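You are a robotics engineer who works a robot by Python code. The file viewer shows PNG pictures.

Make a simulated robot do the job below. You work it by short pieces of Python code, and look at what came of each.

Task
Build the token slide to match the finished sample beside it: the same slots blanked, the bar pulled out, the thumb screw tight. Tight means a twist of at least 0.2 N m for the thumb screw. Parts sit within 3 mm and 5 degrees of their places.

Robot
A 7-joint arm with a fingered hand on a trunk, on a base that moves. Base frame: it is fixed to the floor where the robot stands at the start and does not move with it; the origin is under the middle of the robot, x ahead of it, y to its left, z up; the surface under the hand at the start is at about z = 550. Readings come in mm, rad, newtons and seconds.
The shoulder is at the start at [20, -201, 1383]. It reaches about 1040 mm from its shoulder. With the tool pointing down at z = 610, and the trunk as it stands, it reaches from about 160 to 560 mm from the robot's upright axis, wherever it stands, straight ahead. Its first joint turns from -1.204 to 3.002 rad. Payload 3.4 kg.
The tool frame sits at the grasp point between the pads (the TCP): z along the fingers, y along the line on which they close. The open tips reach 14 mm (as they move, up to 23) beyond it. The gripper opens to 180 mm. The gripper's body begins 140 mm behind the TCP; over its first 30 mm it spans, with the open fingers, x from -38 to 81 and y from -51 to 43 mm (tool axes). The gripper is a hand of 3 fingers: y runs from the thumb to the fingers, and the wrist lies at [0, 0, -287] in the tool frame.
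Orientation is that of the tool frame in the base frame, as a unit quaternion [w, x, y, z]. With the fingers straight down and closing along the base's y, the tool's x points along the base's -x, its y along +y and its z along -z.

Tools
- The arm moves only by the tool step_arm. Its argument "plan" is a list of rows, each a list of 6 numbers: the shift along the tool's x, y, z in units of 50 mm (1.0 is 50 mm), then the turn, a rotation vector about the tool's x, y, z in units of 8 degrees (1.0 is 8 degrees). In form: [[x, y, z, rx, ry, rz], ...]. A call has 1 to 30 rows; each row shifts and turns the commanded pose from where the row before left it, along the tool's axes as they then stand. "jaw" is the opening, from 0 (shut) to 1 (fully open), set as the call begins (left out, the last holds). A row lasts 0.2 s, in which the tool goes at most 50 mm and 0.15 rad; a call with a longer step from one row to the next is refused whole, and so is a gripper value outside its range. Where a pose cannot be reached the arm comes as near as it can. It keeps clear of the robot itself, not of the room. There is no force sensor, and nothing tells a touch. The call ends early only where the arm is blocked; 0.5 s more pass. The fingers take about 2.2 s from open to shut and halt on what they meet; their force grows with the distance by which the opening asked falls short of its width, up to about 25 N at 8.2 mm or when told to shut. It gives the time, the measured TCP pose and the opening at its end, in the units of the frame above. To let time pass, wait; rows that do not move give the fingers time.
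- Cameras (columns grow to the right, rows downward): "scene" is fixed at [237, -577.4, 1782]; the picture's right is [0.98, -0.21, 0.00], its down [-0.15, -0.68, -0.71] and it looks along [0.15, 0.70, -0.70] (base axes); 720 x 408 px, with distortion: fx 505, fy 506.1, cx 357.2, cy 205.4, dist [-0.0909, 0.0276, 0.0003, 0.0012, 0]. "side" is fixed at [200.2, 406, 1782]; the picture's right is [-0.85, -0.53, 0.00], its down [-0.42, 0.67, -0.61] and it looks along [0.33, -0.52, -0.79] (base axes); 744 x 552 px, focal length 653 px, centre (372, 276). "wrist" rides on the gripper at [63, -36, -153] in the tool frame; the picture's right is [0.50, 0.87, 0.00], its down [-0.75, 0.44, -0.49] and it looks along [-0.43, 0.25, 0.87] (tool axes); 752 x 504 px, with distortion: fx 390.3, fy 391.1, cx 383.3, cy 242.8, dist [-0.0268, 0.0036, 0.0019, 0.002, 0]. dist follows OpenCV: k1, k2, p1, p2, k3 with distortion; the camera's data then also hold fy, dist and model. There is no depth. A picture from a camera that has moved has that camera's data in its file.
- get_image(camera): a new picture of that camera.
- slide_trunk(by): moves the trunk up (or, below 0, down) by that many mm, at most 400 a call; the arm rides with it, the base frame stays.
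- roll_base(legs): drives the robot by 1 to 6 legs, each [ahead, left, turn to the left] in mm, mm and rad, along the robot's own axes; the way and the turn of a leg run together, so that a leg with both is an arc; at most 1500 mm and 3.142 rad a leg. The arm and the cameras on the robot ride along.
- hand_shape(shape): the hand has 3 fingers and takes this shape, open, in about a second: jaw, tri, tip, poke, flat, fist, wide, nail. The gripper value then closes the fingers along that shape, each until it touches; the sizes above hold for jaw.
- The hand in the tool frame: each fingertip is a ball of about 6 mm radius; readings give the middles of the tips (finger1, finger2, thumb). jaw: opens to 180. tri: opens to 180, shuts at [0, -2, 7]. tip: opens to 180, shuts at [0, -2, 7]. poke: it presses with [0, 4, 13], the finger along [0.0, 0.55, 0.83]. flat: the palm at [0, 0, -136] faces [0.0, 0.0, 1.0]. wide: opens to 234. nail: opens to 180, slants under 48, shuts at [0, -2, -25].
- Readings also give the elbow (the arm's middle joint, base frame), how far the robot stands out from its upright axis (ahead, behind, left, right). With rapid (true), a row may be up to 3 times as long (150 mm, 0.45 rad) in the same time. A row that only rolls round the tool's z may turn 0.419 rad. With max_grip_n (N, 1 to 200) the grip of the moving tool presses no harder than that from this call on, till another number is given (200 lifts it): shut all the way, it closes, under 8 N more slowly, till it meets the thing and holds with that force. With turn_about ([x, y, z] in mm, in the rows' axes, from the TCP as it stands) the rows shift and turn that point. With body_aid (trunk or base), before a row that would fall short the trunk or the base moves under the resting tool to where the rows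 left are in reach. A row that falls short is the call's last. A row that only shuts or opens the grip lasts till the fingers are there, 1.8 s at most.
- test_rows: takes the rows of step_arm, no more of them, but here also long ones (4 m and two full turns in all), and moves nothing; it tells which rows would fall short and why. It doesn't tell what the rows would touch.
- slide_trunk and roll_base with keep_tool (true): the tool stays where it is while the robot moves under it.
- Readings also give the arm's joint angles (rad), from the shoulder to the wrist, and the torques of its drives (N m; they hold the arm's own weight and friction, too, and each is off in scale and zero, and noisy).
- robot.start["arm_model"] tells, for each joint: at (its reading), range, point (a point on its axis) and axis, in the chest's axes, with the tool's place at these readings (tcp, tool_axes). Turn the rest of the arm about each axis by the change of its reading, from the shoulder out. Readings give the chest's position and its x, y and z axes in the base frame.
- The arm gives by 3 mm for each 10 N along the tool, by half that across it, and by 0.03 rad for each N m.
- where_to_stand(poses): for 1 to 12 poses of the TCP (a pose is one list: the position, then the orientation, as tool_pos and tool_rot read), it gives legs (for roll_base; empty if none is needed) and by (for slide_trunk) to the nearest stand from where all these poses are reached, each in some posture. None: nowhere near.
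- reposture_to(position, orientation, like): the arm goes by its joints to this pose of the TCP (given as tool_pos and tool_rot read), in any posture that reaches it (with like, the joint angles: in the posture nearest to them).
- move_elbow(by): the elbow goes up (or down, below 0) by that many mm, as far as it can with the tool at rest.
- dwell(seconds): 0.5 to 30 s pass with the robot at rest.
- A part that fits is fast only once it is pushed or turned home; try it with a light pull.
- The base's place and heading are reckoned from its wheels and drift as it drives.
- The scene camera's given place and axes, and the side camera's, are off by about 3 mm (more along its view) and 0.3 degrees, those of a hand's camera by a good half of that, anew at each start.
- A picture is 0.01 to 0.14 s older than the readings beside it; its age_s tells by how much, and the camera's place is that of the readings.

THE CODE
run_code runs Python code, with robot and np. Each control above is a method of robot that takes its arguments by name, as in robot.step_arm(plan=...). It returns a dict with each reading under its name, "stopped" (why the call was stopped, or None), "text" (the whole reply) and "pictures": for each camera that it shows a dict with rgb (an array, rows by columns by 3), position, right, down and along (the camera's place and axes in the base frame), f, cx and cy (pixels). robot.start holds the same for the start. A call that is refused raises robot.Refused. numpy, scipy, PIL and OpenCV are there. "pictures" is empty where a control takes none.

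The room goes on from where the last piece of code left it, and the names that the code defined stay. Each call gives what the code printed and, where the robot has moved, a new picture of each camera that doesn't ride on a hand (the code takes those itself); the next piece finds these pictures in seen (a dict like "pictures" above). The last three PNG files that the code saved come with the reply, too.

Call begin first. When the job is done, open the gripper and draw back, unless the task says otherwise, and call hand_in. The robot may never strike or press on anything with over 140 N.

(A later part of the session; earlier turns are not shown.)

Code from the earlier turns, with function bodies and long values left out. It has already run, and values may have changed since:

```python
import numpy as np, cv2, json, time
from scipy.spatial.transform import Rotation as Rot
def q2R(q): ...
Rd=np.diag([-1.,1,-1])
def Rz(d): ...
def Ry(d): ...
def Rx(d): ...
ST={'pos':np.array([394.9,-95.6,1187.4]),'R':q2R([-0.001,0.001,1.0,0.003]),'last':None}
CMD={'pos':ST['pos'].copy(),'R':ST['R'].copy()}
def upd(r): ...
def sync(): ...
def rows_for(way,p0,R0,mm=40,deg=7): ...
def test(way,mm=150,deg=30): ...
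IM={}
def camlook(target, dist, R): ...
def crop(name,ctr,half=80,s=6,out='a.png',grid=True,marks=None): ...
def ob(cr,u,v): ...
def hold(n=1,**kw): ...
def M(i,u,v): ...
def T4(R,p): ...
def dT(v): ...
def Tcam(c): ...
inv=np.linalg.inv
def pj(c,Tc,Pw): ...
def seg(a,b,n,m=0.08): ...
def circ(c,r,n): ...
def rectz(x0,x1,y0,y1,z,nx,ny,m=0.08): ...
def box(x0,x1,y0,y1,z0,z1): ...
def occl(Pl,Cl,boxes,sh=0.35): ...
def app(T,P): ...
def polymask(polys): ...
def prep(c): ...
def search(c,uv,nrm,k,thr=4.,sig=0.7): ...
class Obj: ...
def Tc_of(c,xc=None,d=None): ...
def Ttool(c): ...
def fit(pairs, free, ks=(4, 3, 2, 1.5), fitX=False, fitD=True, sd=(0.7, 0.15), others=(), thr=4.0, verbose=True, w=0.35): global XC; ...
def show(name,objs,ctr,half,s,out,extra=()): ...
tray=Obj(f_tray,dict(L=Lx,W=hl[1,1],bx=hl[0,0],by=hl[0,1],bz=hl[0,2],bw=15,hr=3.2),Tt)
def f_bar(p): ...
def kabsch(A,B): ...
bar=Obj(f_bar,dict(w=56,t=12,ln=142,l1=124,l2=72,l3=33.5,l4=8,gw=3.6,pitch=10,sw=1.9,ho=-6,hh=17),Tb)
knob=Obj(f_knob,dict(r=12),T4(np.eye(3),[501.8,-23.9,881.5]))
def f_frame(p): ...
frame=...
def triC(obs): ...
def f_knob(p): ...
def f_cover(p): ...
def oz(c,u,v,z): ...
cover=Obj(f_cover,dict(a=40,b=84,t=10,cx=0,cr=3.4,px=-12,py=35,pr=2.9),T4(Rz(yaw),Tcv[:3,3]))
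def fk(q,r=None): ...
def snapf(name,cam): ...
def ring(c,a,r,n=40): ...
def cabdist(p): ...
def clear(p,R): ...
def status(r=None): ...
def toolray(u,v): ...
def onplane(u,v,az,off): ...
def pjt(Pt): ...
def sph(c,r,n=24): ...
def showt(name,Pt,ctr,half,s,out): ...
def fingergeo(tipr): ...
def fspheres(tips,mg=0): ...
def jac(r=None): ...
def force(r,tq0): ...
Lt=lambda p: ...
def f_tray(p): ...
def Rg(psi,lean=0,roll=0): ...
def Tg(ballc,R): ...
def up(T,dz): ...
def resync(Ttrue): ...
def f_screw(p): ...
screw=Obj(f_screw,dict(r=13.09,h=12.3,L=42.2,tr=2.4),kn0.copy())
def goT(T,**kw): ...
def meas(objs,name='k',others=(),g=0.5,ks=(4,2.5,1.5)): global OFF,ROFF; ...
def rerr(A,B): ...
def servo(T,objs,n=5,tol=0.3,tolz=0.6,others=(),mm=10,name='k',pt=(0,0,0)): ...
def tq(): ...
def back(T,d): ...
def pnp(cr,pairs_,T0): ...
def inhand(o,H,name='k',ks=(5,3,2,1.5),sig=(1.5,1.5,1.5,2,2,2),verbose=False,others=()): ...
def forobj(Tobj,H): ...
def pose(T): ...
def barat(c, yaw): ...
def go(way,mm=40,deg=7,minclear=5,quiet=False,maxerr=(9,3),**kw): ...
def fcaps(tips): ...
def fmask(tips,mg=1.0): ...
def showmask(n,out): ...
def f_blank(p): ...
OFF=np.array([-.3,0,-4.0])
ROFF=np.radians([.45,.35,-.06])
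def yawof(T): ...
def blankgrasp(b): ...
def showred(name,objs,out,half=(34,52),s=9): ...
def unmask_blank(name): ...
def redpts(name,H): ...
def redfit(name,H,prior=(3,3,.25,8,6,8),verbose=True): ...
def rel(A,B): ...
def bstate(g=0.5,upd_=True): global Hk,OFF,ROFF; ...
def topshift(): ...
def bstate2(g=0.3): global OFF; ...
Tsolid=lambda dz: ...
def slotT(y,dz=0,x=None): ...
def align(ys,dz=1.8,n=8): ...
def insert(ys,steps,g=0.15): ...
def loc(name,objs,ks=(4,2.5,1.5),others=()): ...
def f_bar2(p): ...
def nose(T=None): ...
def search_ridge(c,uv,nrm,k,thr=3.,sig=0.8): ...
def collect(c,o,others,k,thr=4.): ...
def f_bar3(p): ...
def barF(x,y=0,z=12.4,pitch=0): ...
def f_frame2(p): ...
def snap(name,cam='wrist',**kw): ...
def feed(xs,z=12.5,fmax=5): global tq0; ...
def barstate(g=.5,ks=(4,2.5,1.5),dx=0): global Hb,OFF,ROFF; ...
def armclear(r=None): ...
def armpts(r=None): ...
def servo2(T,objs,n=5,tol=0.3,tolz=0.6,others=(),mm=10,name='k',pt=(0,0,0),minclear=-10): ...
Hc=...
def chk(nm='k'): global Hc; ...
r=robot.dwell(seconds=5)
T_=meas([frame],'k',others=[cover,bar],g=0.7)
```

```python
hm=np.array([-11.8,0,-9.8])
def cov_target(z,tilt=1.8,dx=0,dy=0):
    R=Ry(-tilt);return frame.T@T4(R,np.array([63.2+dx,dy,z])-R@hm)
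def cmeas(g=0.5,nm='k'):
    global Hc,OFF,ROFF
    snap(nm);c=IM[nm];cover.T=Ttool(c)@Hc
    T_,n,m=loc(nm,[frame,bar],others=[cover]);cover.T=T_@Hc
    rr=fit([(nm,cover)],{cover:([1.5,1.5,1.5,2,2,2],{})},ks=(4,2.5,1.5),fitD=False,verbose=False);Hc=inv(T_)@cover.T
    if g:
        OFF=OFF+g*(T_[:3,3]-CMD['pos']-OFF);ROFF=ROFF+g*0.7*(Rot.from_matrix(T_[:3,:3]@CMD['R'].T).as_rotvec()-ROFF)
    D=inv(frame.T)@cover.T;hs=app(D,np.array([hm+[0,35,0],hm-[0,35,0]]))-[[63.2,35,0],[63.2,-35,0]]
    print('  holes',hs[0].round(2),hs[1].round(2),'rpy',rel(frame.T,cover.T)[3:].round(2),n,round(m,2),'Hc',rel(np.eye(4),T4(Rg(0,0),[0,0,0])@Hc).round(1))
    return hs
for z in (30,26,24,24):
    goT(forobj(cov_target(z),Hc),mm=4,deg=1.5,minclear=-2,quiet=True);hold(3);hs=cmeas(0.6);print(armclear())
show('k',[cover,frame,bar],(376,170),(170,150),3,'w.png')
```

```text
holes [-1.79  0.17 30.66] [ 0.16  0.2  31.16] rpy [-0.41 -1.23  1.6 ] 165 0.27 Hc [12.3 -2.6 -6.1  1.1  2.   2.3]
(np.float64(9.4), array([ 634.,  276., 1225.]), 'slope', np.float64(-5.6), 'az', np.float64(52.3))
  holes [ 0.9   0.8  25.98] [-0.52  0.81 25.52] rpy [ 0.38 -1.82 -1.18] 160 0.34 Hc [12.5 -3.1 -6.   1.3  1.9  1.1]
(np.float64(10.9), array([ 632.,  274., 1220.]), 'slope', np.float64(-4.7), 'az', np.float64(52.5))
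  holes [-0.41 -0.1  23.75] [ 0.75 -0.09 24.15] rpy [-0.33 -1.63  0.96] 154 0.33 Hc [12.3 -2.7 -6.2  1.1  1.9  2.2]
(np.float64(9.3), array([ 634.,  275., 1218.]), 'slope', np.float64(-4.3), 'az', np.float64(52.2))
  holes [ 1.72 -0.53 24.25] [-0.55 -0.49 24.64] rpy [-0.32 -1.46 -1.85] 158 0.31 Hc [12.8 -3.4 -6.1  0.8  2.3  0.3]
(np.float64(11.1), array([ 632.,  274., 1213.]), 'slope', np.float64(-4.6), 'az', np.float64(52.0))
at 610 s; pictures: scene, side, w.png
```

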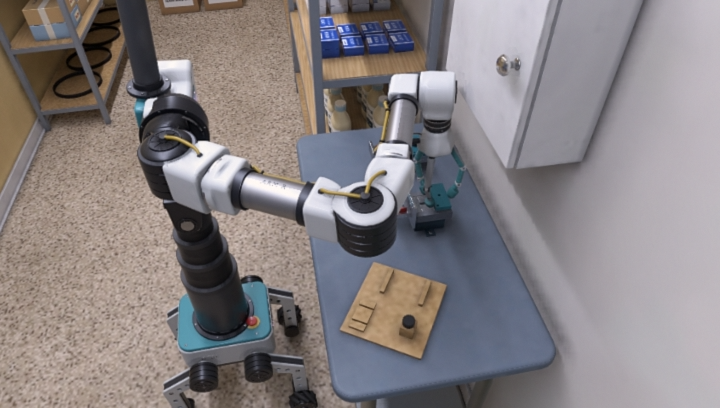

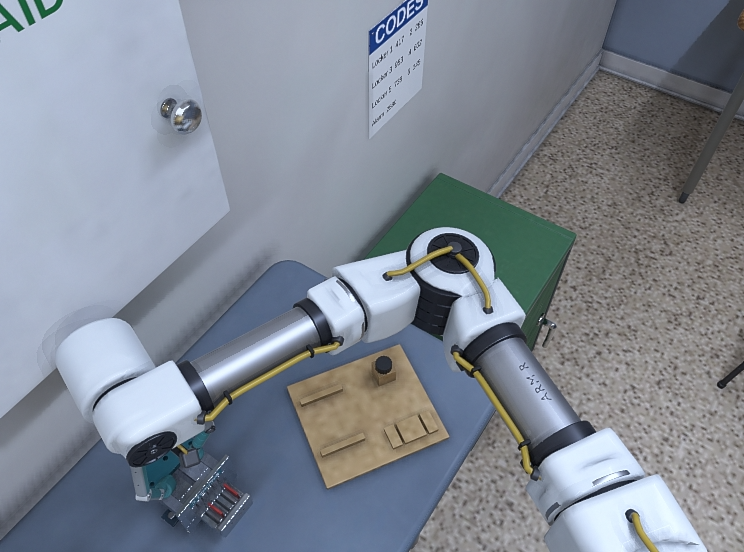

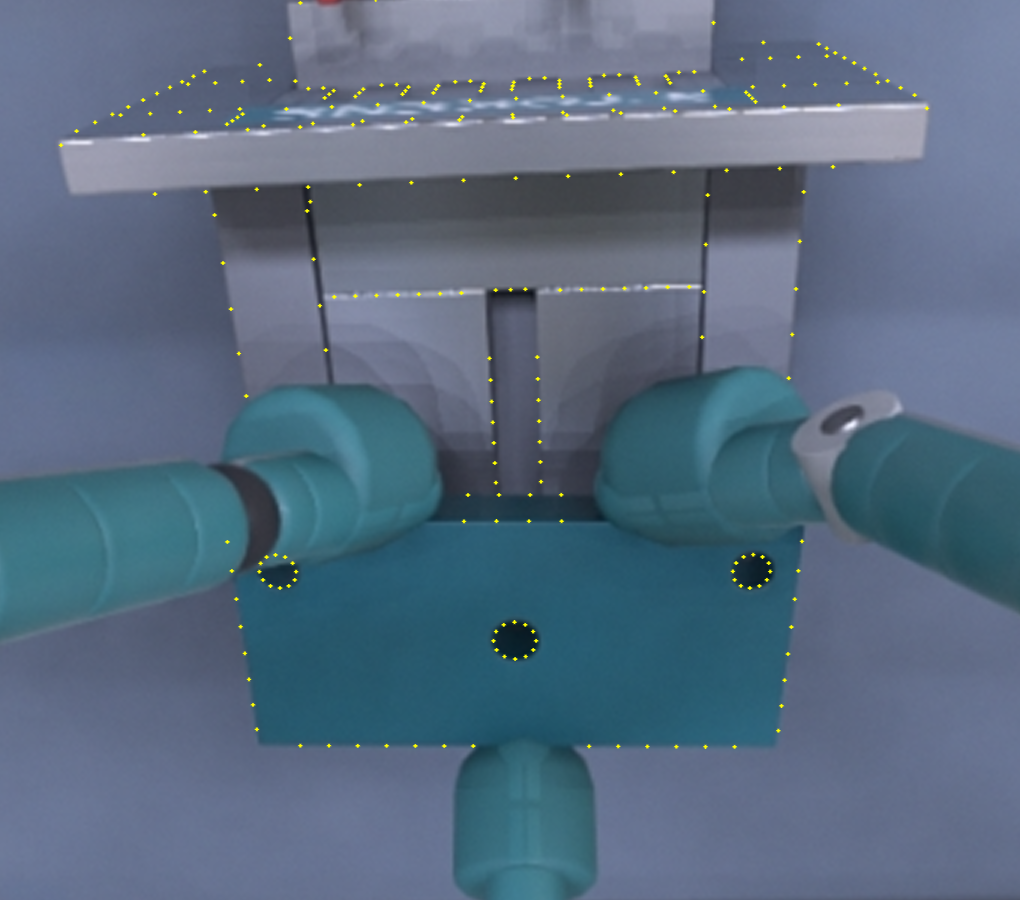

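```python
for i in range(8):
    hold(1);hs=cmeas(0);print(ST['last']['t'],ST['last']['fingertips'])
```

```text
holes [ 0.79 -0.11 24.22] [-0.03 -0.1  24.36] rpy [-0.12 -1.78 -0.67] 156 0.32 Hc [12.6 -2.8 -6.2  1.1  2.   1.5]
610.8 [[18.6, 5.8, 6.0], [-31.6, 17.2, 7.9], [0.6, -23.3, 6.2]]
  holes [ 0.98 -0.36 24.61] [-0.28 -0.34 24.31] rpy [ 0.24 -1.85 -1.04] 154 0.31 Hc [12.6 -3.2 -6.   1.4  1.9  1.1]
611.1 [[18.6, 5.8, 6.0], [-31.7, 16.2, 8.3], [0.6, -23.3, 6.2]]
  holes [ 0.89 -0.42 24.7 ] [-0.22 -0.41 24.23] rpy [ 0.39 -1.82 -0.92] 158 0.32 Hc [12.6 -3.2 -6.   1.6  1.9  1.2]
611.4 [[18.6, 5.8, 6.0], [-31.7, 16.2, 8.3], [0.6, -23.3, 6.2]]
  holes [ 0.83 -0.41 24.8 ] [-0.24 -0.4  24.22] rpy [ 0.47 -1.78 -0.89] 159 0.34 Hc [12.5 -3.2 -5.9  1.7  2.   1.2]
611.9 [[18.6, 5.8, 6.0], [-31.7, 16.2, 8.3], [0.6, -23.3, 6.2]]
  holes [ 2.12 -0.48 24.43] [-0.63 -0.43 24.31] rpy [ 0.09 -1.35 -2.25] 166 0.32 Hc [13.  -3.5 -6.2  1.2  2.4 -0.1]
612.2 [[16.8, 5.5, 5.3], [-32.9, 17.4, 8.0], [0.5, -22.6, 6.0]]
  holes [-0.1   0.36 23.8 ] [ 0.62  0.36 24.47] rpy [-0.55 -1.49  0.61] 162 0.32 Hc [12.5 -2.  -6.3  0.8  2.2  2.7]
612.5 [[18.1, 5.5, 4.6], [-30.3, 17.9, 8.2], [0.5, -22.6, 6.0]]
  holes [ 0.43 -0.01 24.28] [ 0.09 -0.01 24.32] rpy [-0.04 -1.61 -0.28] 160 0.33 Hc [12.5 -2.6 -6.2  1.2  2.1  1.8]
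612.8 [[18.1, 5.5, 4.6], [-31.9, 17.2, 8.6], [0.5, -22.6, 6.0]]
  holes [ 0.49 -0.12 24.09] [ 0.15 -0.12 24.41] rpy [-0.26 -1.83 -0.28] 156 0.32 Hc [12.5 -2.7 -6.2  1.   1.9  1.8]
613.3 [[18.1, 5.5, 4.6], [-31.9, 17.2, 8.6], [0.5, -22.6, 6.0]]
at 613 s; pictures: scene, side
```

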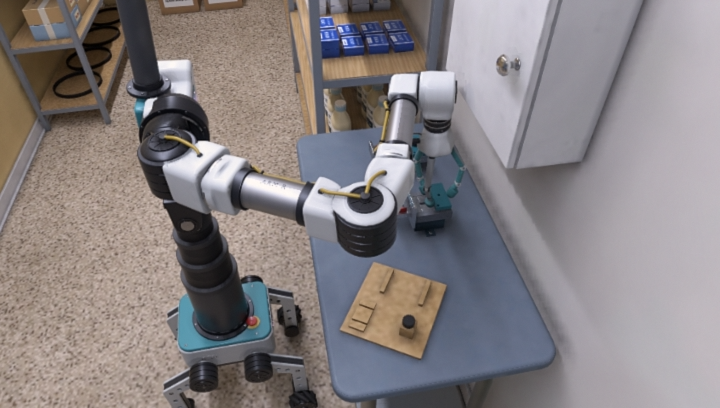

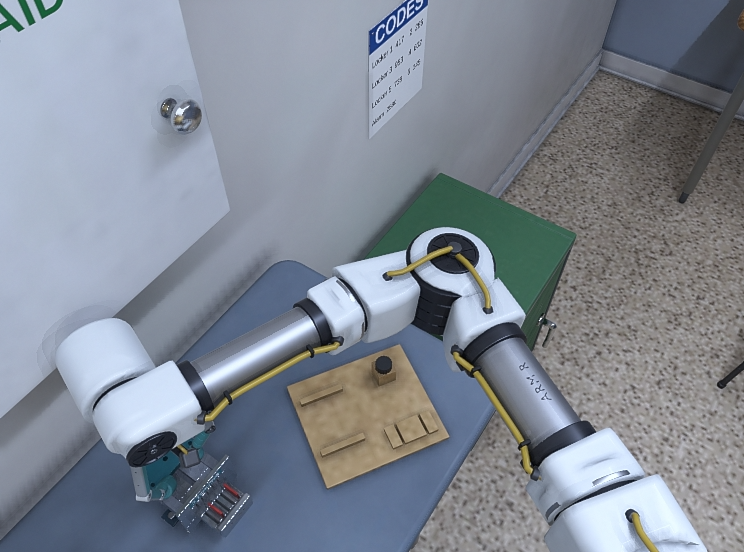

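```python
def fromrel(v): return T4(Rot.from_euler('xyz',v[3:],degrees=True).as_matrix(),v[:3])
Hm=inv(T4(Rg(0,0),[0,0,0]))@fromrel(np.array([12.55,-2.9,-6.15,1.2,2.0,1.4]))
for z in (22.5,22):
    goT(forobj(cov_target(z),Hm),mm=2,deg=1.5,minclear=-2,quiet=True);hold(3);hs=cmeas(0.7)
t0=np.mean([np.array(hold(1)['joint torques']) for i in range(3)],0)
for z in (21,20,19,18,17):
    goT(forobj(cov_target(z),Hm),mm=2,deg=1.5,minclear=-2,quiet=True);r=hold(3);F=force(r,t0);print(z,F)
    hs=cmeas(0.2)
    if F[2]>3.5 or hs[:,2].max()>z+1.6: break
show('k',[cover,frame,bar],(376,170),(170,150),3,'w.png')
```

```text
holes [ 1.01 -0.04 23.11] [ 0.41 -0.03 22.54] rpy [ 0.46 -1.84 -0.51] 159 0.27 Hc [12.6 -3.2 -6.   1.7  1.8  1.1]
  holes [ 0.5  -0.68 22.94] [ 0.1  -0.67 22.22] rpy [ 0.59 -1.81 -0.35] 150 0.25 Hc [12.8 -3.3 -6.   1.7  2.4  0.8]
21 [ 0.19  0.41 -0.27]
  holes [ 1.19  0.91 20.82] [-1.14  0.95 19.98] rpy [ 0.69 -1.5  -1.92] 156 0.36 Hc [13.1 -3.3 -6.1  1.7  2.5 -0.3]
20 [ 0.12 -0.05 -0.09]
  holes [ 0.12 -0.18 20.55] [-0.58 -0.17 19.73] rpy [ 0.67 -1.91 -0.6 ] 157 0.33 Hc [12.7 -3.2 -5.9  1.8  2.1  1. ]
19 [ 0.19 -0.02 -0.17]
  holes [ 0.89  0.18 19.86] [-0.13  0.2  18.81] rpy [ 0.86 -1.8  -0.86] 154 0.29 Hc [12.8 -3.3 -5.9  1.9  2.3  0.7]
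18 [-0.41  1.03  1.35]
  holes [ 1.08 -0.12 19.29] [-0.35 -0.07 17.22] rpy [ 1.7  -1.59 -1.22] 152 0.33 Hc [13.1 -3.3 -6.1  2.7  2.5  0.3]
17 [-0.94 -0.15  1.68]
  holes [ 1.31  0.04 18.73] [-0.21  0.13 15.37] rpy [ 2.75 -1.39 -1.31] 160 0.32 Hc [13.2 -3.4 -6.3  3.8  2.7  0.2]
at 623 s; pictures: scene, side, w.png
```

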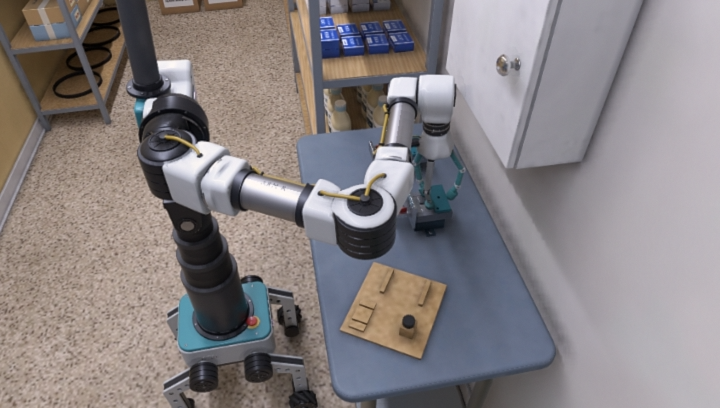

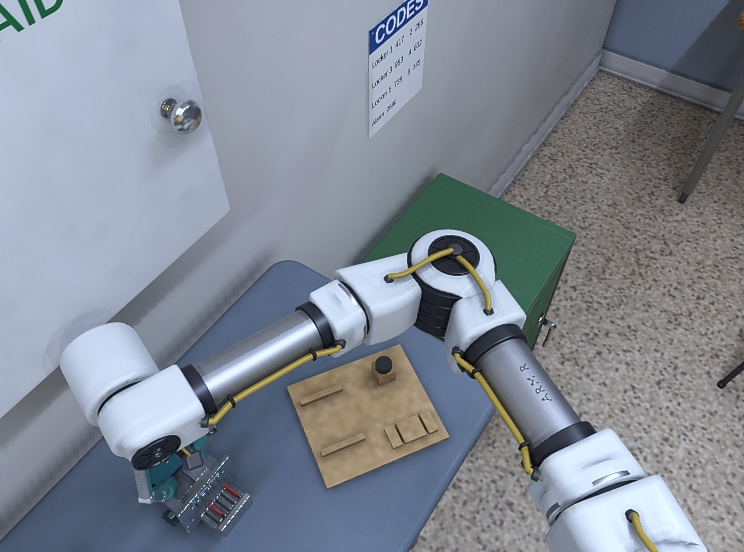

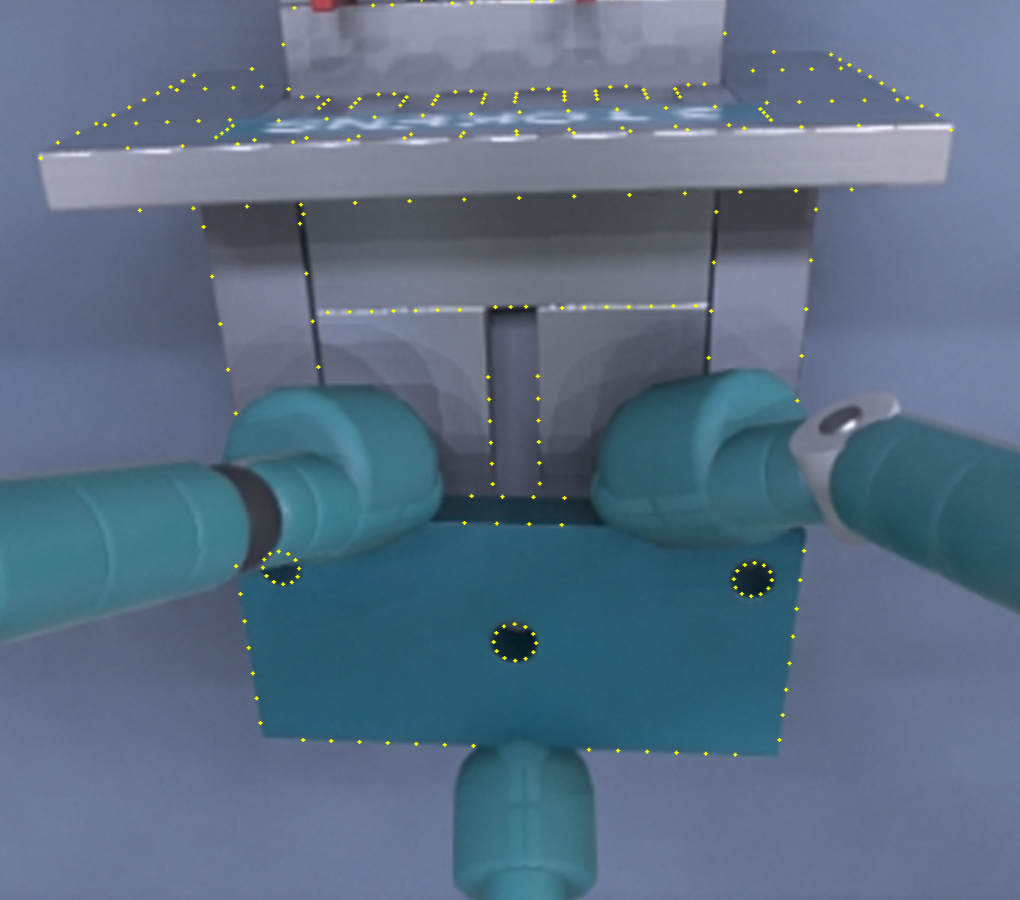

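```python
def cov_t2(z,yaw,roll=0,tilt=1.8,dx=0,dy=0):
    P=frame.T@T4(np.eye(3),[63.2,-35,z]);return P@T4(Rz(yaw)@Rx(roll),[0,0,0])@inv(P)@cov_target(z,tilt,dx,dy)
for z,yw in ((17.8,0.7),(17.8,1.4),(17.5,1.4)):
    goT(forobj(cov_t2(z,yw,-0.5),Hm),mm=2,deg=1.5,minclear=-2,quiet=True);r=hold(4);F=force(r,t0);print(z,F)
    hs=cmeas(0.0)
show('k',[cover,frame,bar],(376,170),(170,150),3,'w.png')
```

```text
17.8 [ 0.57  0.64 -0.51]
  holes [ 0.04 -0.05 18.03] [ 0.64 -0.02 16.4 ] rpy [ 1.33 -1.24  0.46] 152 0.27 Hc [12.8 -3.3 -5.9  3.1  2.5  1. ]
17.8 [ 0.05 -0.02 -0.17]
  holes [-0.33  0.42 18.28] [-0.06  0.43 17.21] rpy [ 0.88 -1.28  0.2 ] 159 0.39 Hc [12.9 -3.3 -6.1  2.5  2.4  0.3]
17.5 [1.83 0.36 0.38]
  holes [-0.48 -0.08 18.1 ] [-0.33 -0.07 16.83] rpy [ 1.04 -1.22  0.09] 158 0.25 Hc [13.2 -3.3 -5.9  2.6  2.5  0.1]
at 628 s; pictures: scene, side, w.png
```

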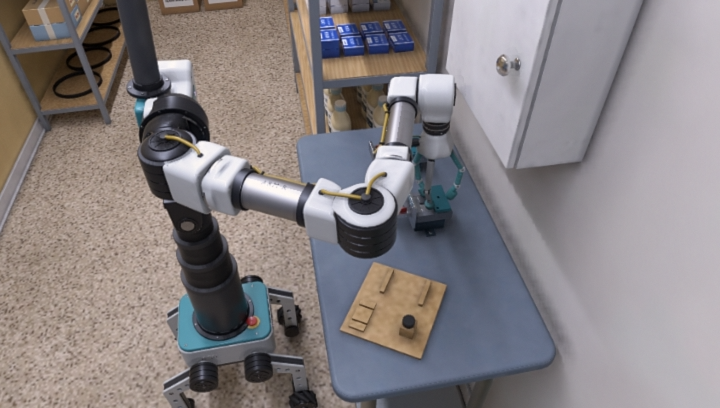

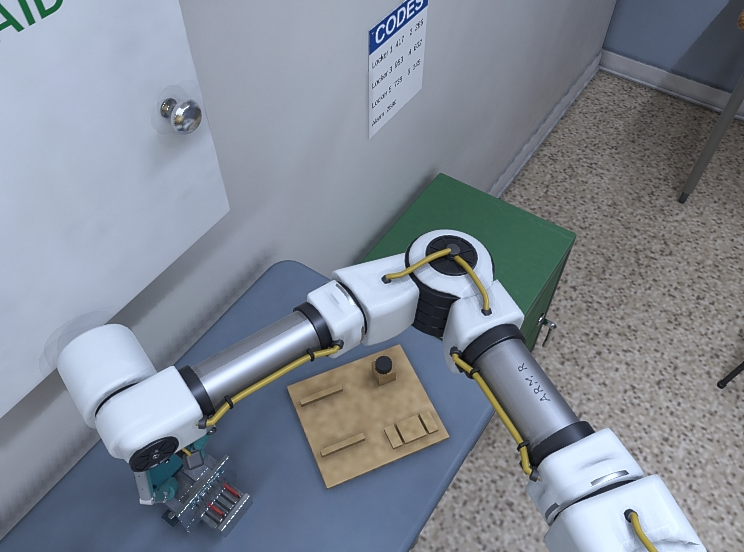

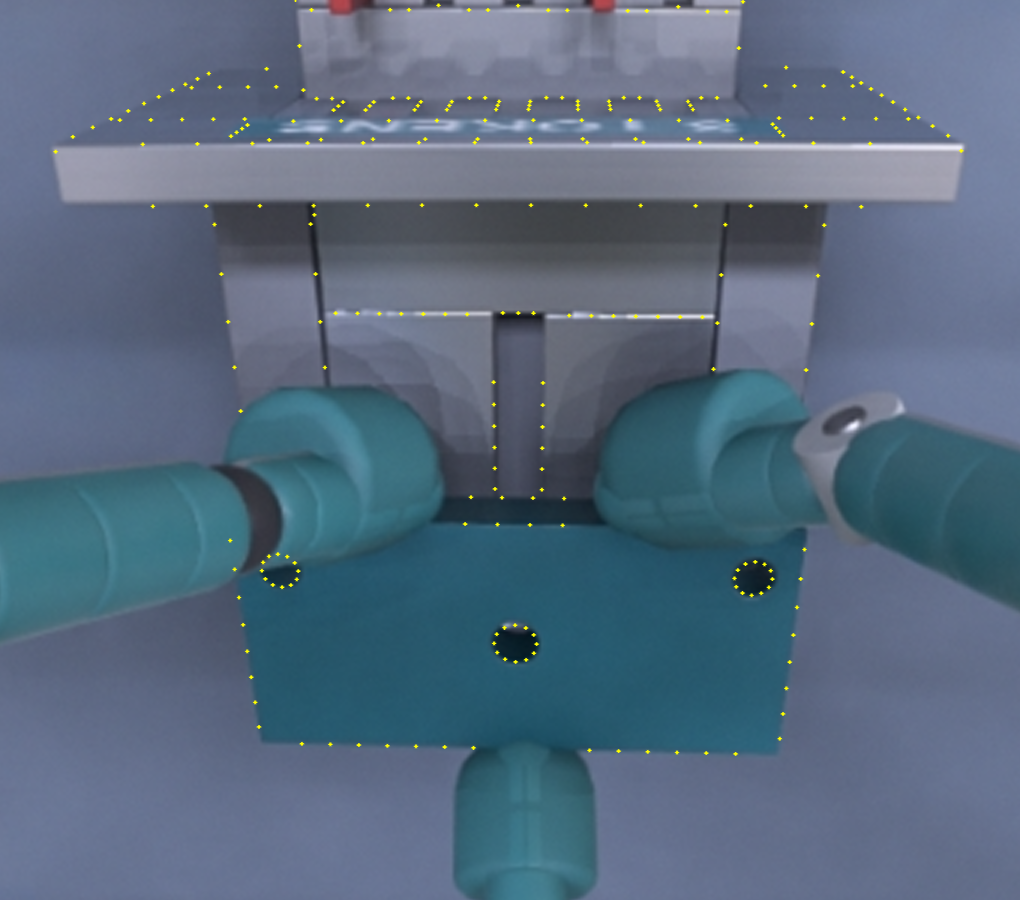

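```python
for z,yw in ((17,1.1),(16,1.1),(15,1.1),(14.3,1.1)):
    goT(forobj(cov_t2(z+0.4,yw,-1.2,1.7,dx=0.1),Hm),mm=2,deg=1.5,minclear=-2,quiet=True);r=hold(4);F=force(r,t0);print(z,F)
    hs=cmeas(0.0)
    if F[2]>3.5 or hs[:,2].max()>z+1.8: break
print(armclear())
show('k',[cover,frame,bar],(376,170),(170,150),3,'w.png')
```

```text
17 [ 2.75 -0.39  0.15]
  holes [-0.55  0.11 17.38] [-0.43  0.11 16.57] rpy [ 0.67 -0.9   0.09] 161 0.33 Hc [13.3 -3.  -5.7  2.8  2.6  0.2]
16 [ 2.68 -0.37  0.57]
  holes [-0.56  0.22 16.88] [-0.34  0.23 16.11] rpy [ 0.64 -1.17  0.16] 161 0.27 Hc [13.3 -3.1 -5.8  3.   2.4  0.3]
15 [ 2.54 -0.48  0.89]
  holes [-0.44  0.28 14.92] [-0.31  0.28 14.91] rpy [ 0.01 -1.05  0.1 ] 157 0.26 Hc [13.5 -3.4 -5.8  2.4  2.5  0.2]
14.3 [ 2.68 -0.6   0.52]
  holes [-0.36  0.46 14.22] [-0.37  0.46 14.72] rpy [-0.41 -1.04  0.  ] 155 0.3 Hc [13.5 -3.4 -5.8  2.   2.5  0.1]
(np.float64(11.1), array([ 632.,  282., 1204.]), 'slope', np.float64(-4.0), 'az', np.float64(52.8))
at 634 s; pictures: scene, side, w.png
```

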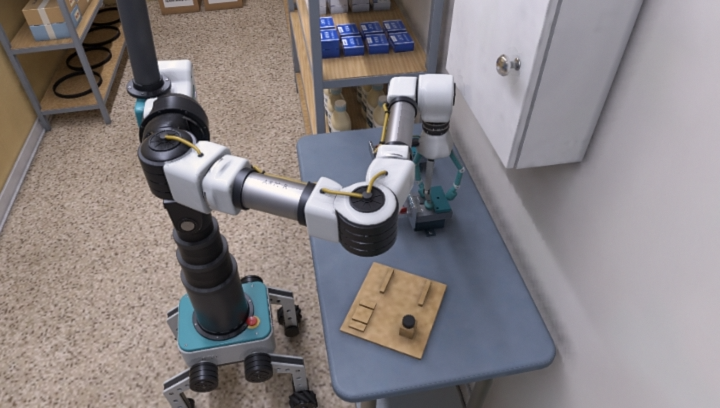

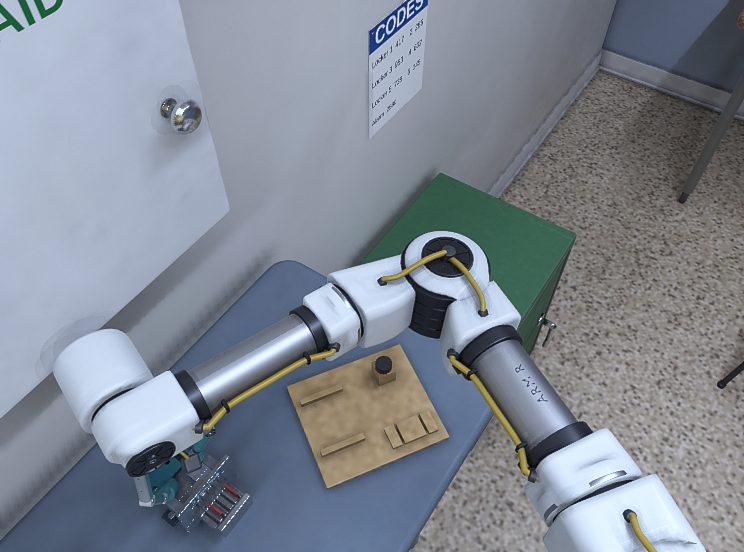

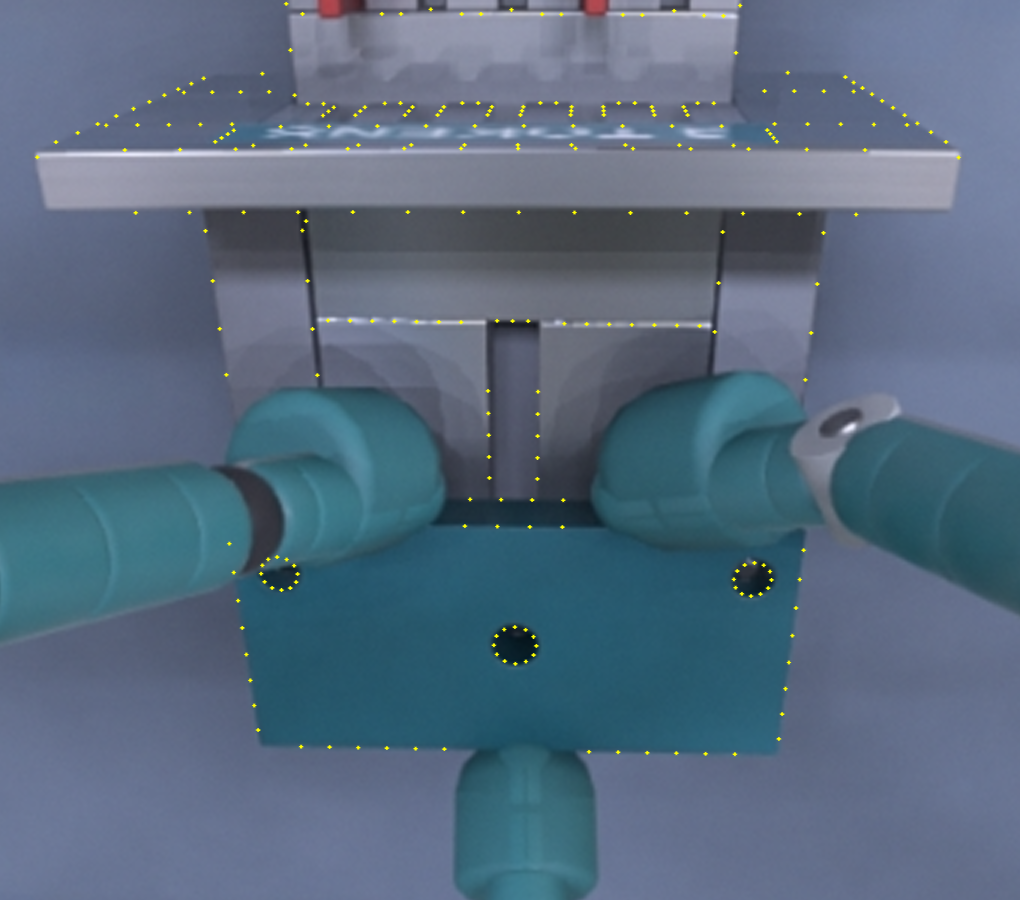

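```python
Tr=forobj(cov_t2(14.7,1.1,-1.0,1.7,dx=0.7),Hm)
goT(Tr,mm=2,deg=1.5,minclear=-2,quiet=True);r=hold(3);print(force(r,t0));hs=cmeas(0)
r=hold(5,jaw=0.39,max_grip_n=4);r=hold(2);print(r['fingertips'],force(r,t0))
goT(up(Tr,[-0.5,0,8]),mm=3,minclear=-2,quiet=True)
Tv=T4(Rg(-2.1,7),Tr[:3,3]+[-2,0,25])
goT(Tv,mm=6,deg=1.5,minclear=-2);hold(2);print(armclear())
cover.T=frame.T@T4(np.eye(3),[75,0,22.7])
T_=meas([frame,bar],'k',others=[cover],g=0.5)
fit([('k',cover),('k',frame),('k',bar)],{cover:([2,2,2,3,3,3],{}),bar:([2,.5,.2,.2,.2,.5],{})},ks=(5,3,2,1.5))
print(rel(frame.T,cover.T),rel(frame.T,bar.T))
show('k',[cover,frame,bar],(376,170),(170,150),3,'w.png')
```

```text
[ 0.37 -0.69 -0.03]
  holes [-0.24  0.52 13.49] [-0.34  0.53 14.19] rpy [-0.57 -1.06 -0.08] 154 0.33 Hc [13.3 -3.3 -6.   1.8  2.5 -0. ]
[[35.8, 21.1, 5.9], [-37.5, 21.0, 8.2], [0.7, -40.6, 6.8]] [ 0.37 -1.1   5.14]
t 640.0 pos [600.1 251.4 949.6] err [ 0.74 -1.74 -5.11] rerr [-0.02  0.2   0.26] w 70.1 q [ 1.66  0.71 -1.47  1.94  1.5  -1.64  0.21] elb [ 352.  -44. 1193.] stop None
(np.float64(29.6), array([ 613.,  272., 1229.]), 'slope', np.float64(-6.4), 'az', np.float64(54.2))
n 247 med|r| 0.218
 pose [617.03 247.45 917.18] rpy [-0.14 -0.14 -1.87] sig [0.2  0.15 0.45 0.62 0.4  0.35]
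 pose [498.22 251.98 906.84] rpy [-0.01 -0.05 -2.62] sig [0.11 0.22 0.19 0.2  0.18 0.16]
[75.36  0.72 22.26 -0.16 -0.12  0.23] [-43.54   0.89  11.96  -0.03  -0.03  -0.52]
at 640 s; pictures: scene, side, w.png
```

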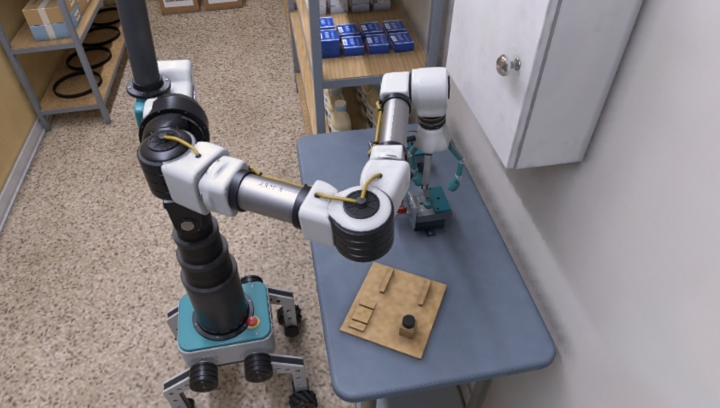

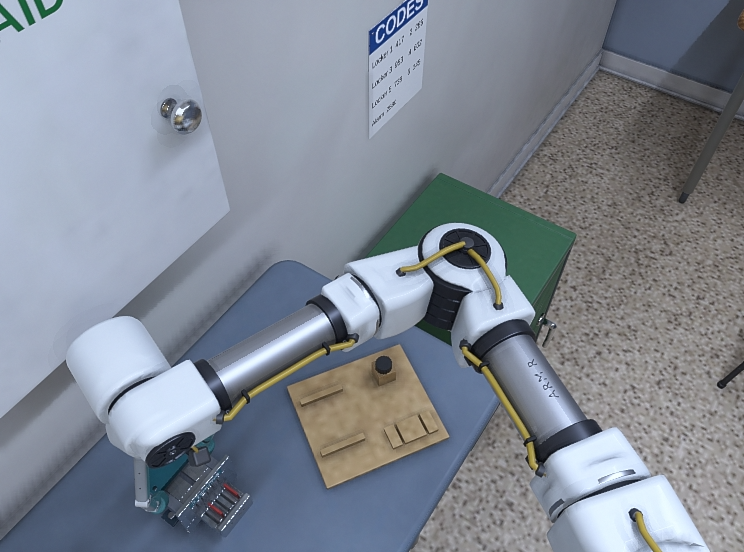

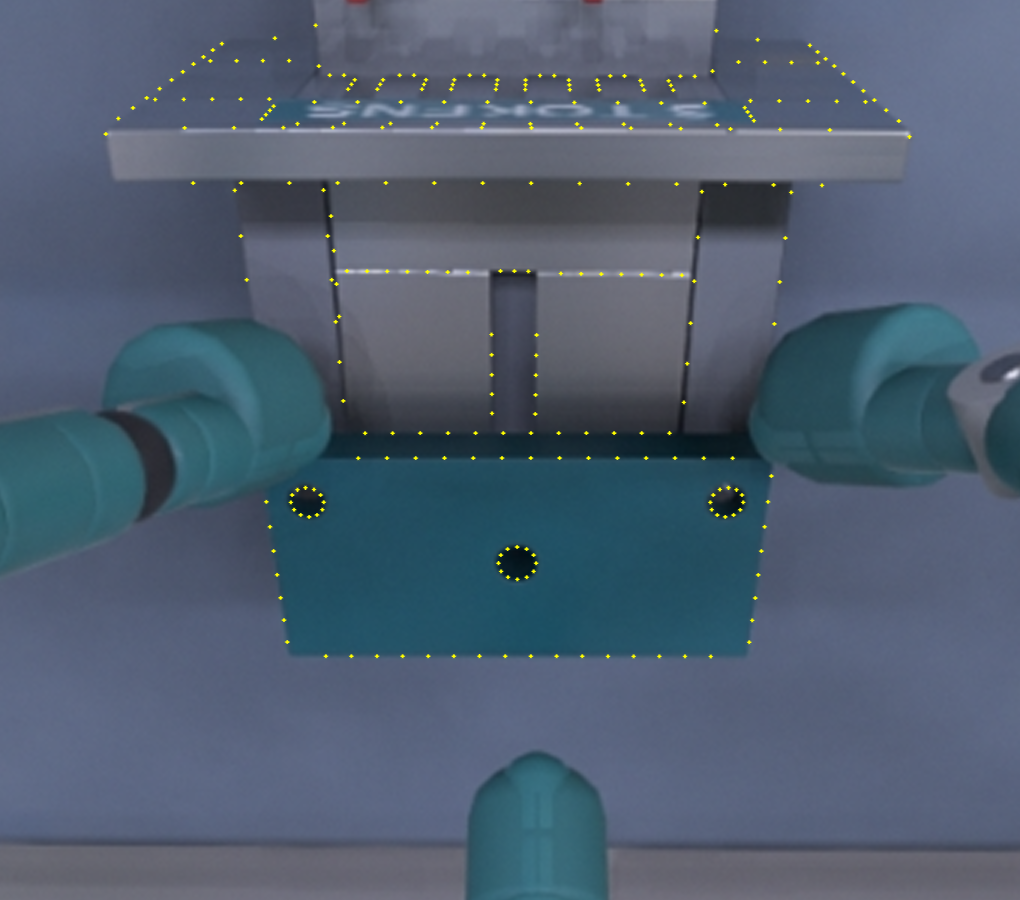

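```python
print(screw.par,knob.par,knob.T.round(2))
way=[pose(T4(Rg(-2.1,7),[595,140,958])),pose(T4(Rg(-2.1,6.5),[455,-57,940]))]
test(way)
go(way,mm=30,jaw=0.3,max_grip_n=7);hold(2);print(armclear())
T_=meas([tray],'k',others=[knob],g=0.5);print(T_[:3,3],ST['n'])
show('k',[tray,knob],(376,252),(376,252),1,'w.png')
show('k',[knob],knob.T[:3,3],60,7,'a.png')
```

```text
{'r': 13.09, 'h': 12.3, 'L': np.float64(40.86741601010383), 'tr': np.float64(1.8053632123346488)} {'r': np.float64(13.090454100207682), 'h': np.float64(12.535884185985566)} [[  1.    -0.03   0.01 454.64]
 [  0.03   1.     0.   -56.82]
 [ -0.01   0.     1.   888.93]
 [  0.     0.     0.     1.  ]]
3 clear 26.5 every row is in reach
fingertips at the last pose, as now bent (base frame): [[436.0, -20.0, 929.0], [498.0, -59.0, 936.0], [434.0, -91.0, 930.0]]
t 643.6 pos [453.8 -59.1 939.3] err [ 0.78 -4.17 -6.31] rerr [ 0.46 -0.07 -0.17] w 54.4 q [ 1.57  1.54 -1.39  2.22  1.56 -1.57 -0.33] elb [  81. -196. 1191.] stop None
(np.float64(173.9), array([ 471.,  -57., 1227.]), 'slope', np.float64(-5.5), 'az', np.float64(22.8))
[454.92 -59.31 939.85] (161, np.float64(0.13))
at 644 s; pictures: scene, side, w.png, a.png
```

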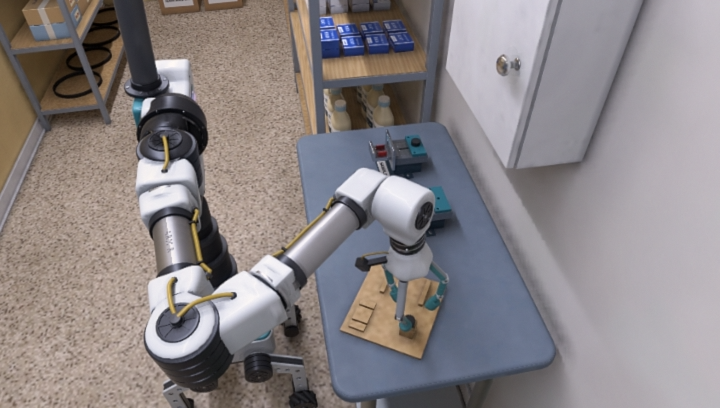

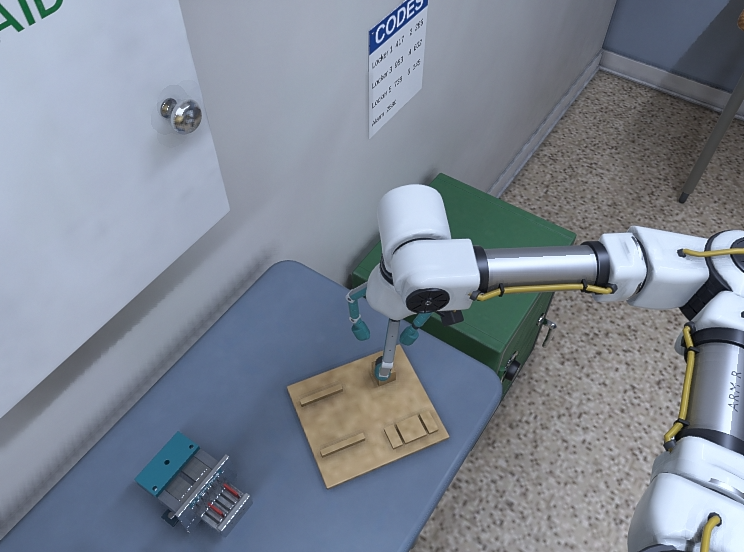

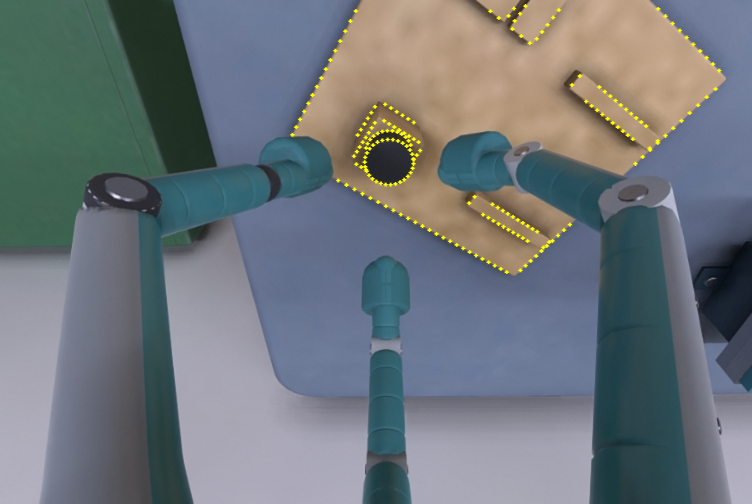

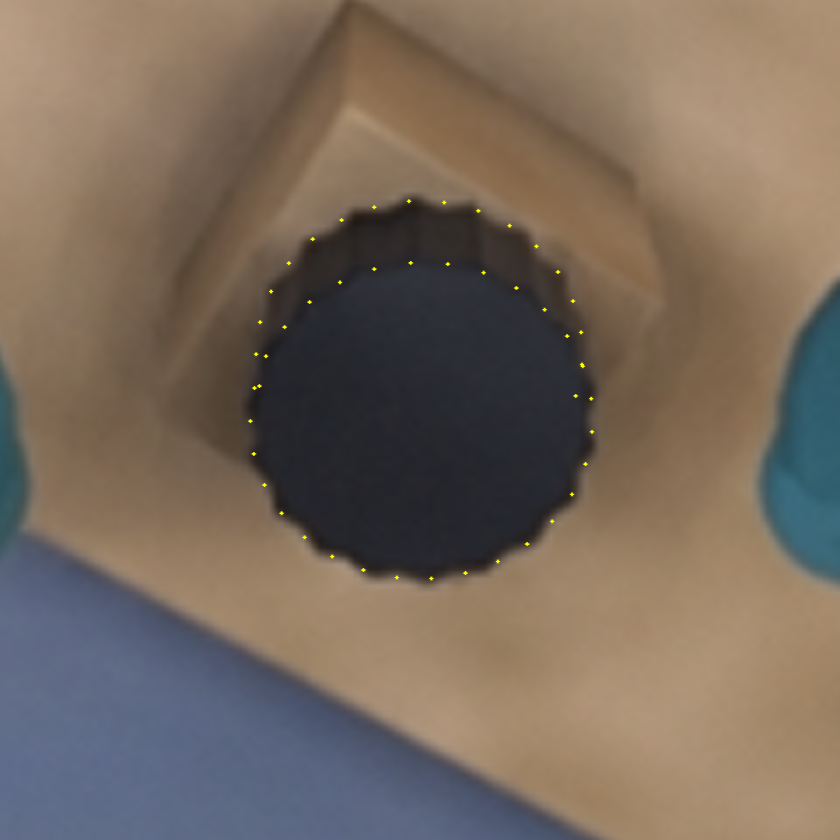

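```python
fit([('k',knob),('k',tray)],{knob:([1,1,.3,1,1,.01],{})},ks=(3,2,1.5))
kt=knob.T[:3,3].copy();R65=Rg(-2.1,6.5)
Tk=Tg(kt+[0,0,-5],R65)
goT(up(Tk,20),mm=10,quiet=True,jaw=0.24)
T_=servo2(up(Tk,10),[tray,knob],n=3,tol=0.6)
T_=servo2(Tk,[tray,knob],n=4,tol=0.4,mm=4)
show('k',[knob],knob.T[:3,3],90,5,'a.png')
```

```text
n 198 med|r| 0.145
 pose [454.7  -56.73 888.95] rpy [0.26 0.49 1.57] sig [0.22 0.16 0.29 0.83 0.85 0.01]
  servo [-0.34  0.94 -0.77] [ 0.09 -0.05 -0.23] (200, np.float64(0.19))
  servo [ 0.44 -0.01  0.15] [-0.18  0.14  0.17] (195, np.float64(0.19))
  servo [ 0.42 -0.5  -0.52] [-0.18  0.16  0.16] (188, np.float64(0.2))
  servo [-0.4  -0.16  0.05] [-0.21  0.12  0.15] (190, np.float64(0.19))
  servo [-0.14 -0.04  0.57] [-0.22  0.12  0.15] (191, np.float64(0.21))
at 653 s; pictures: scene, side, a.png
```

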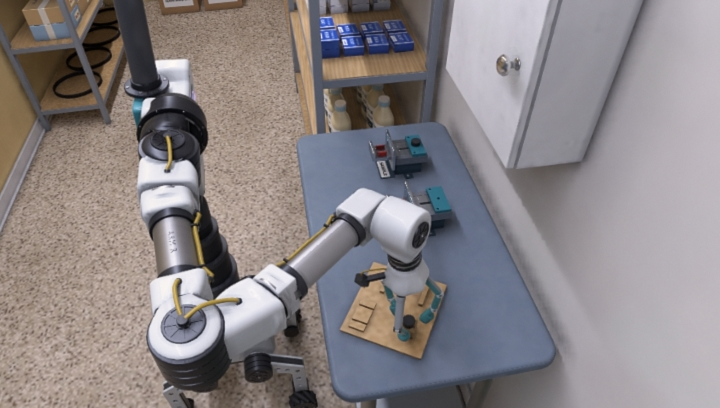

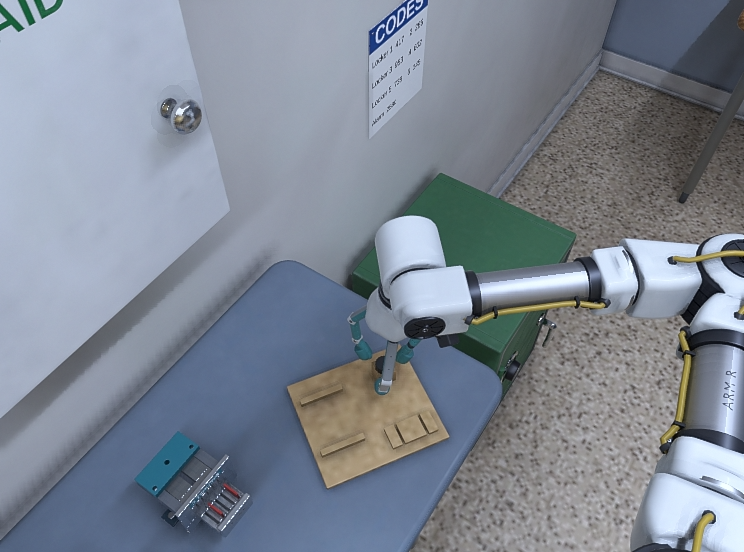

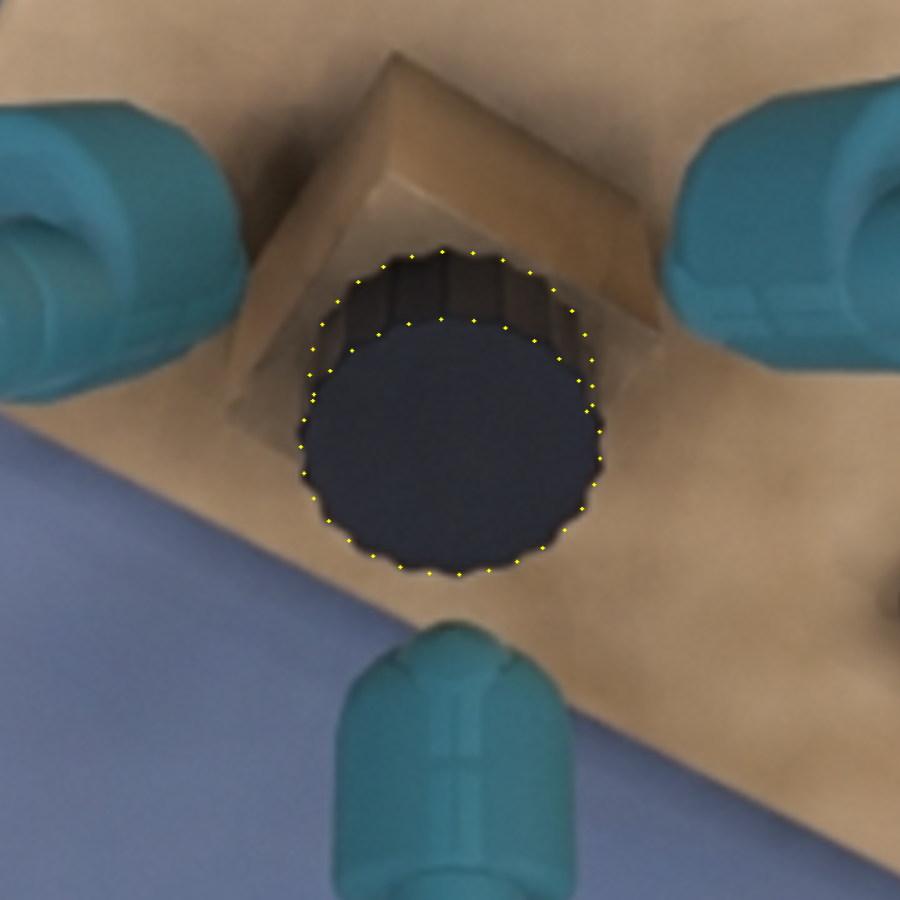

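```python
Hk0=inv(T_)@knob.T
t0=np.mean([np.array(hold(1)['joint torques']) for i in range(2)],0)
hold(3,jaw=0.2);r=hold(6,jaw=0,max_grip_n=7);r=hold(2);print(r['gripper_width'],r['fingertips'],force(r,t0))
snap('k');Hk=inhand(knob,Hk0,'k',sig=(1.5,1.5,1,2,2,.01))
trayT0=tray.T.copy()
for dz in (3,8,14,22,32,45):
    goT(up(Tk,dz),mm=4,quiet=True);r=hold(1);F=force(r,t0);print(dz,F)
    if F[2]<-4: break
hold(2)
screw.par['L']=42.2
snap('k');Hs=inhand(screw,Hk,'k',sig=(1.5,1.5,1,2,2,.01));print(rel(np.eye(4),T4(R65,[0,0,0])@Hs),r['fingertips'])
show('k',[screw],(385,195),70,6,'a.png');crop('k',(385,195),70,6,'b.png')
```

```text
23.2 [[17.2, 8.8, 7.0], [-14.4, 8.3, 6.8], [0.0, -16.6, 7.4]] [-1.   -0.81  0.39]
  in-hand change [0.33 0.73 0.28] [-1.22 -0.49 -0.  ] 26 0.29
3 [-0.38 -0.21 -0.43]
8 [ 0.93 -0.12 -1.37]
14 [-0.9  -0.37 -0.01]
22 [-1.57 -0.42  0.34]
32 [-1.79 -0.26  0.41]
45 [-2.23 -0.29  0.82]
  in-hand change [-0.41 -0.22  0.24] [ 0.32 -1.88 -0.  ] 41 0.28
[ 0.84  0.53 -1.99 -0.43 -2.    1.44] [[16.3, 9.2, 6.8], [-15.5, 8.1, 6.9], [-0.1, -18.3, 6.7]]
at 665 s; pictures: scene, side, a.png, b.png
```

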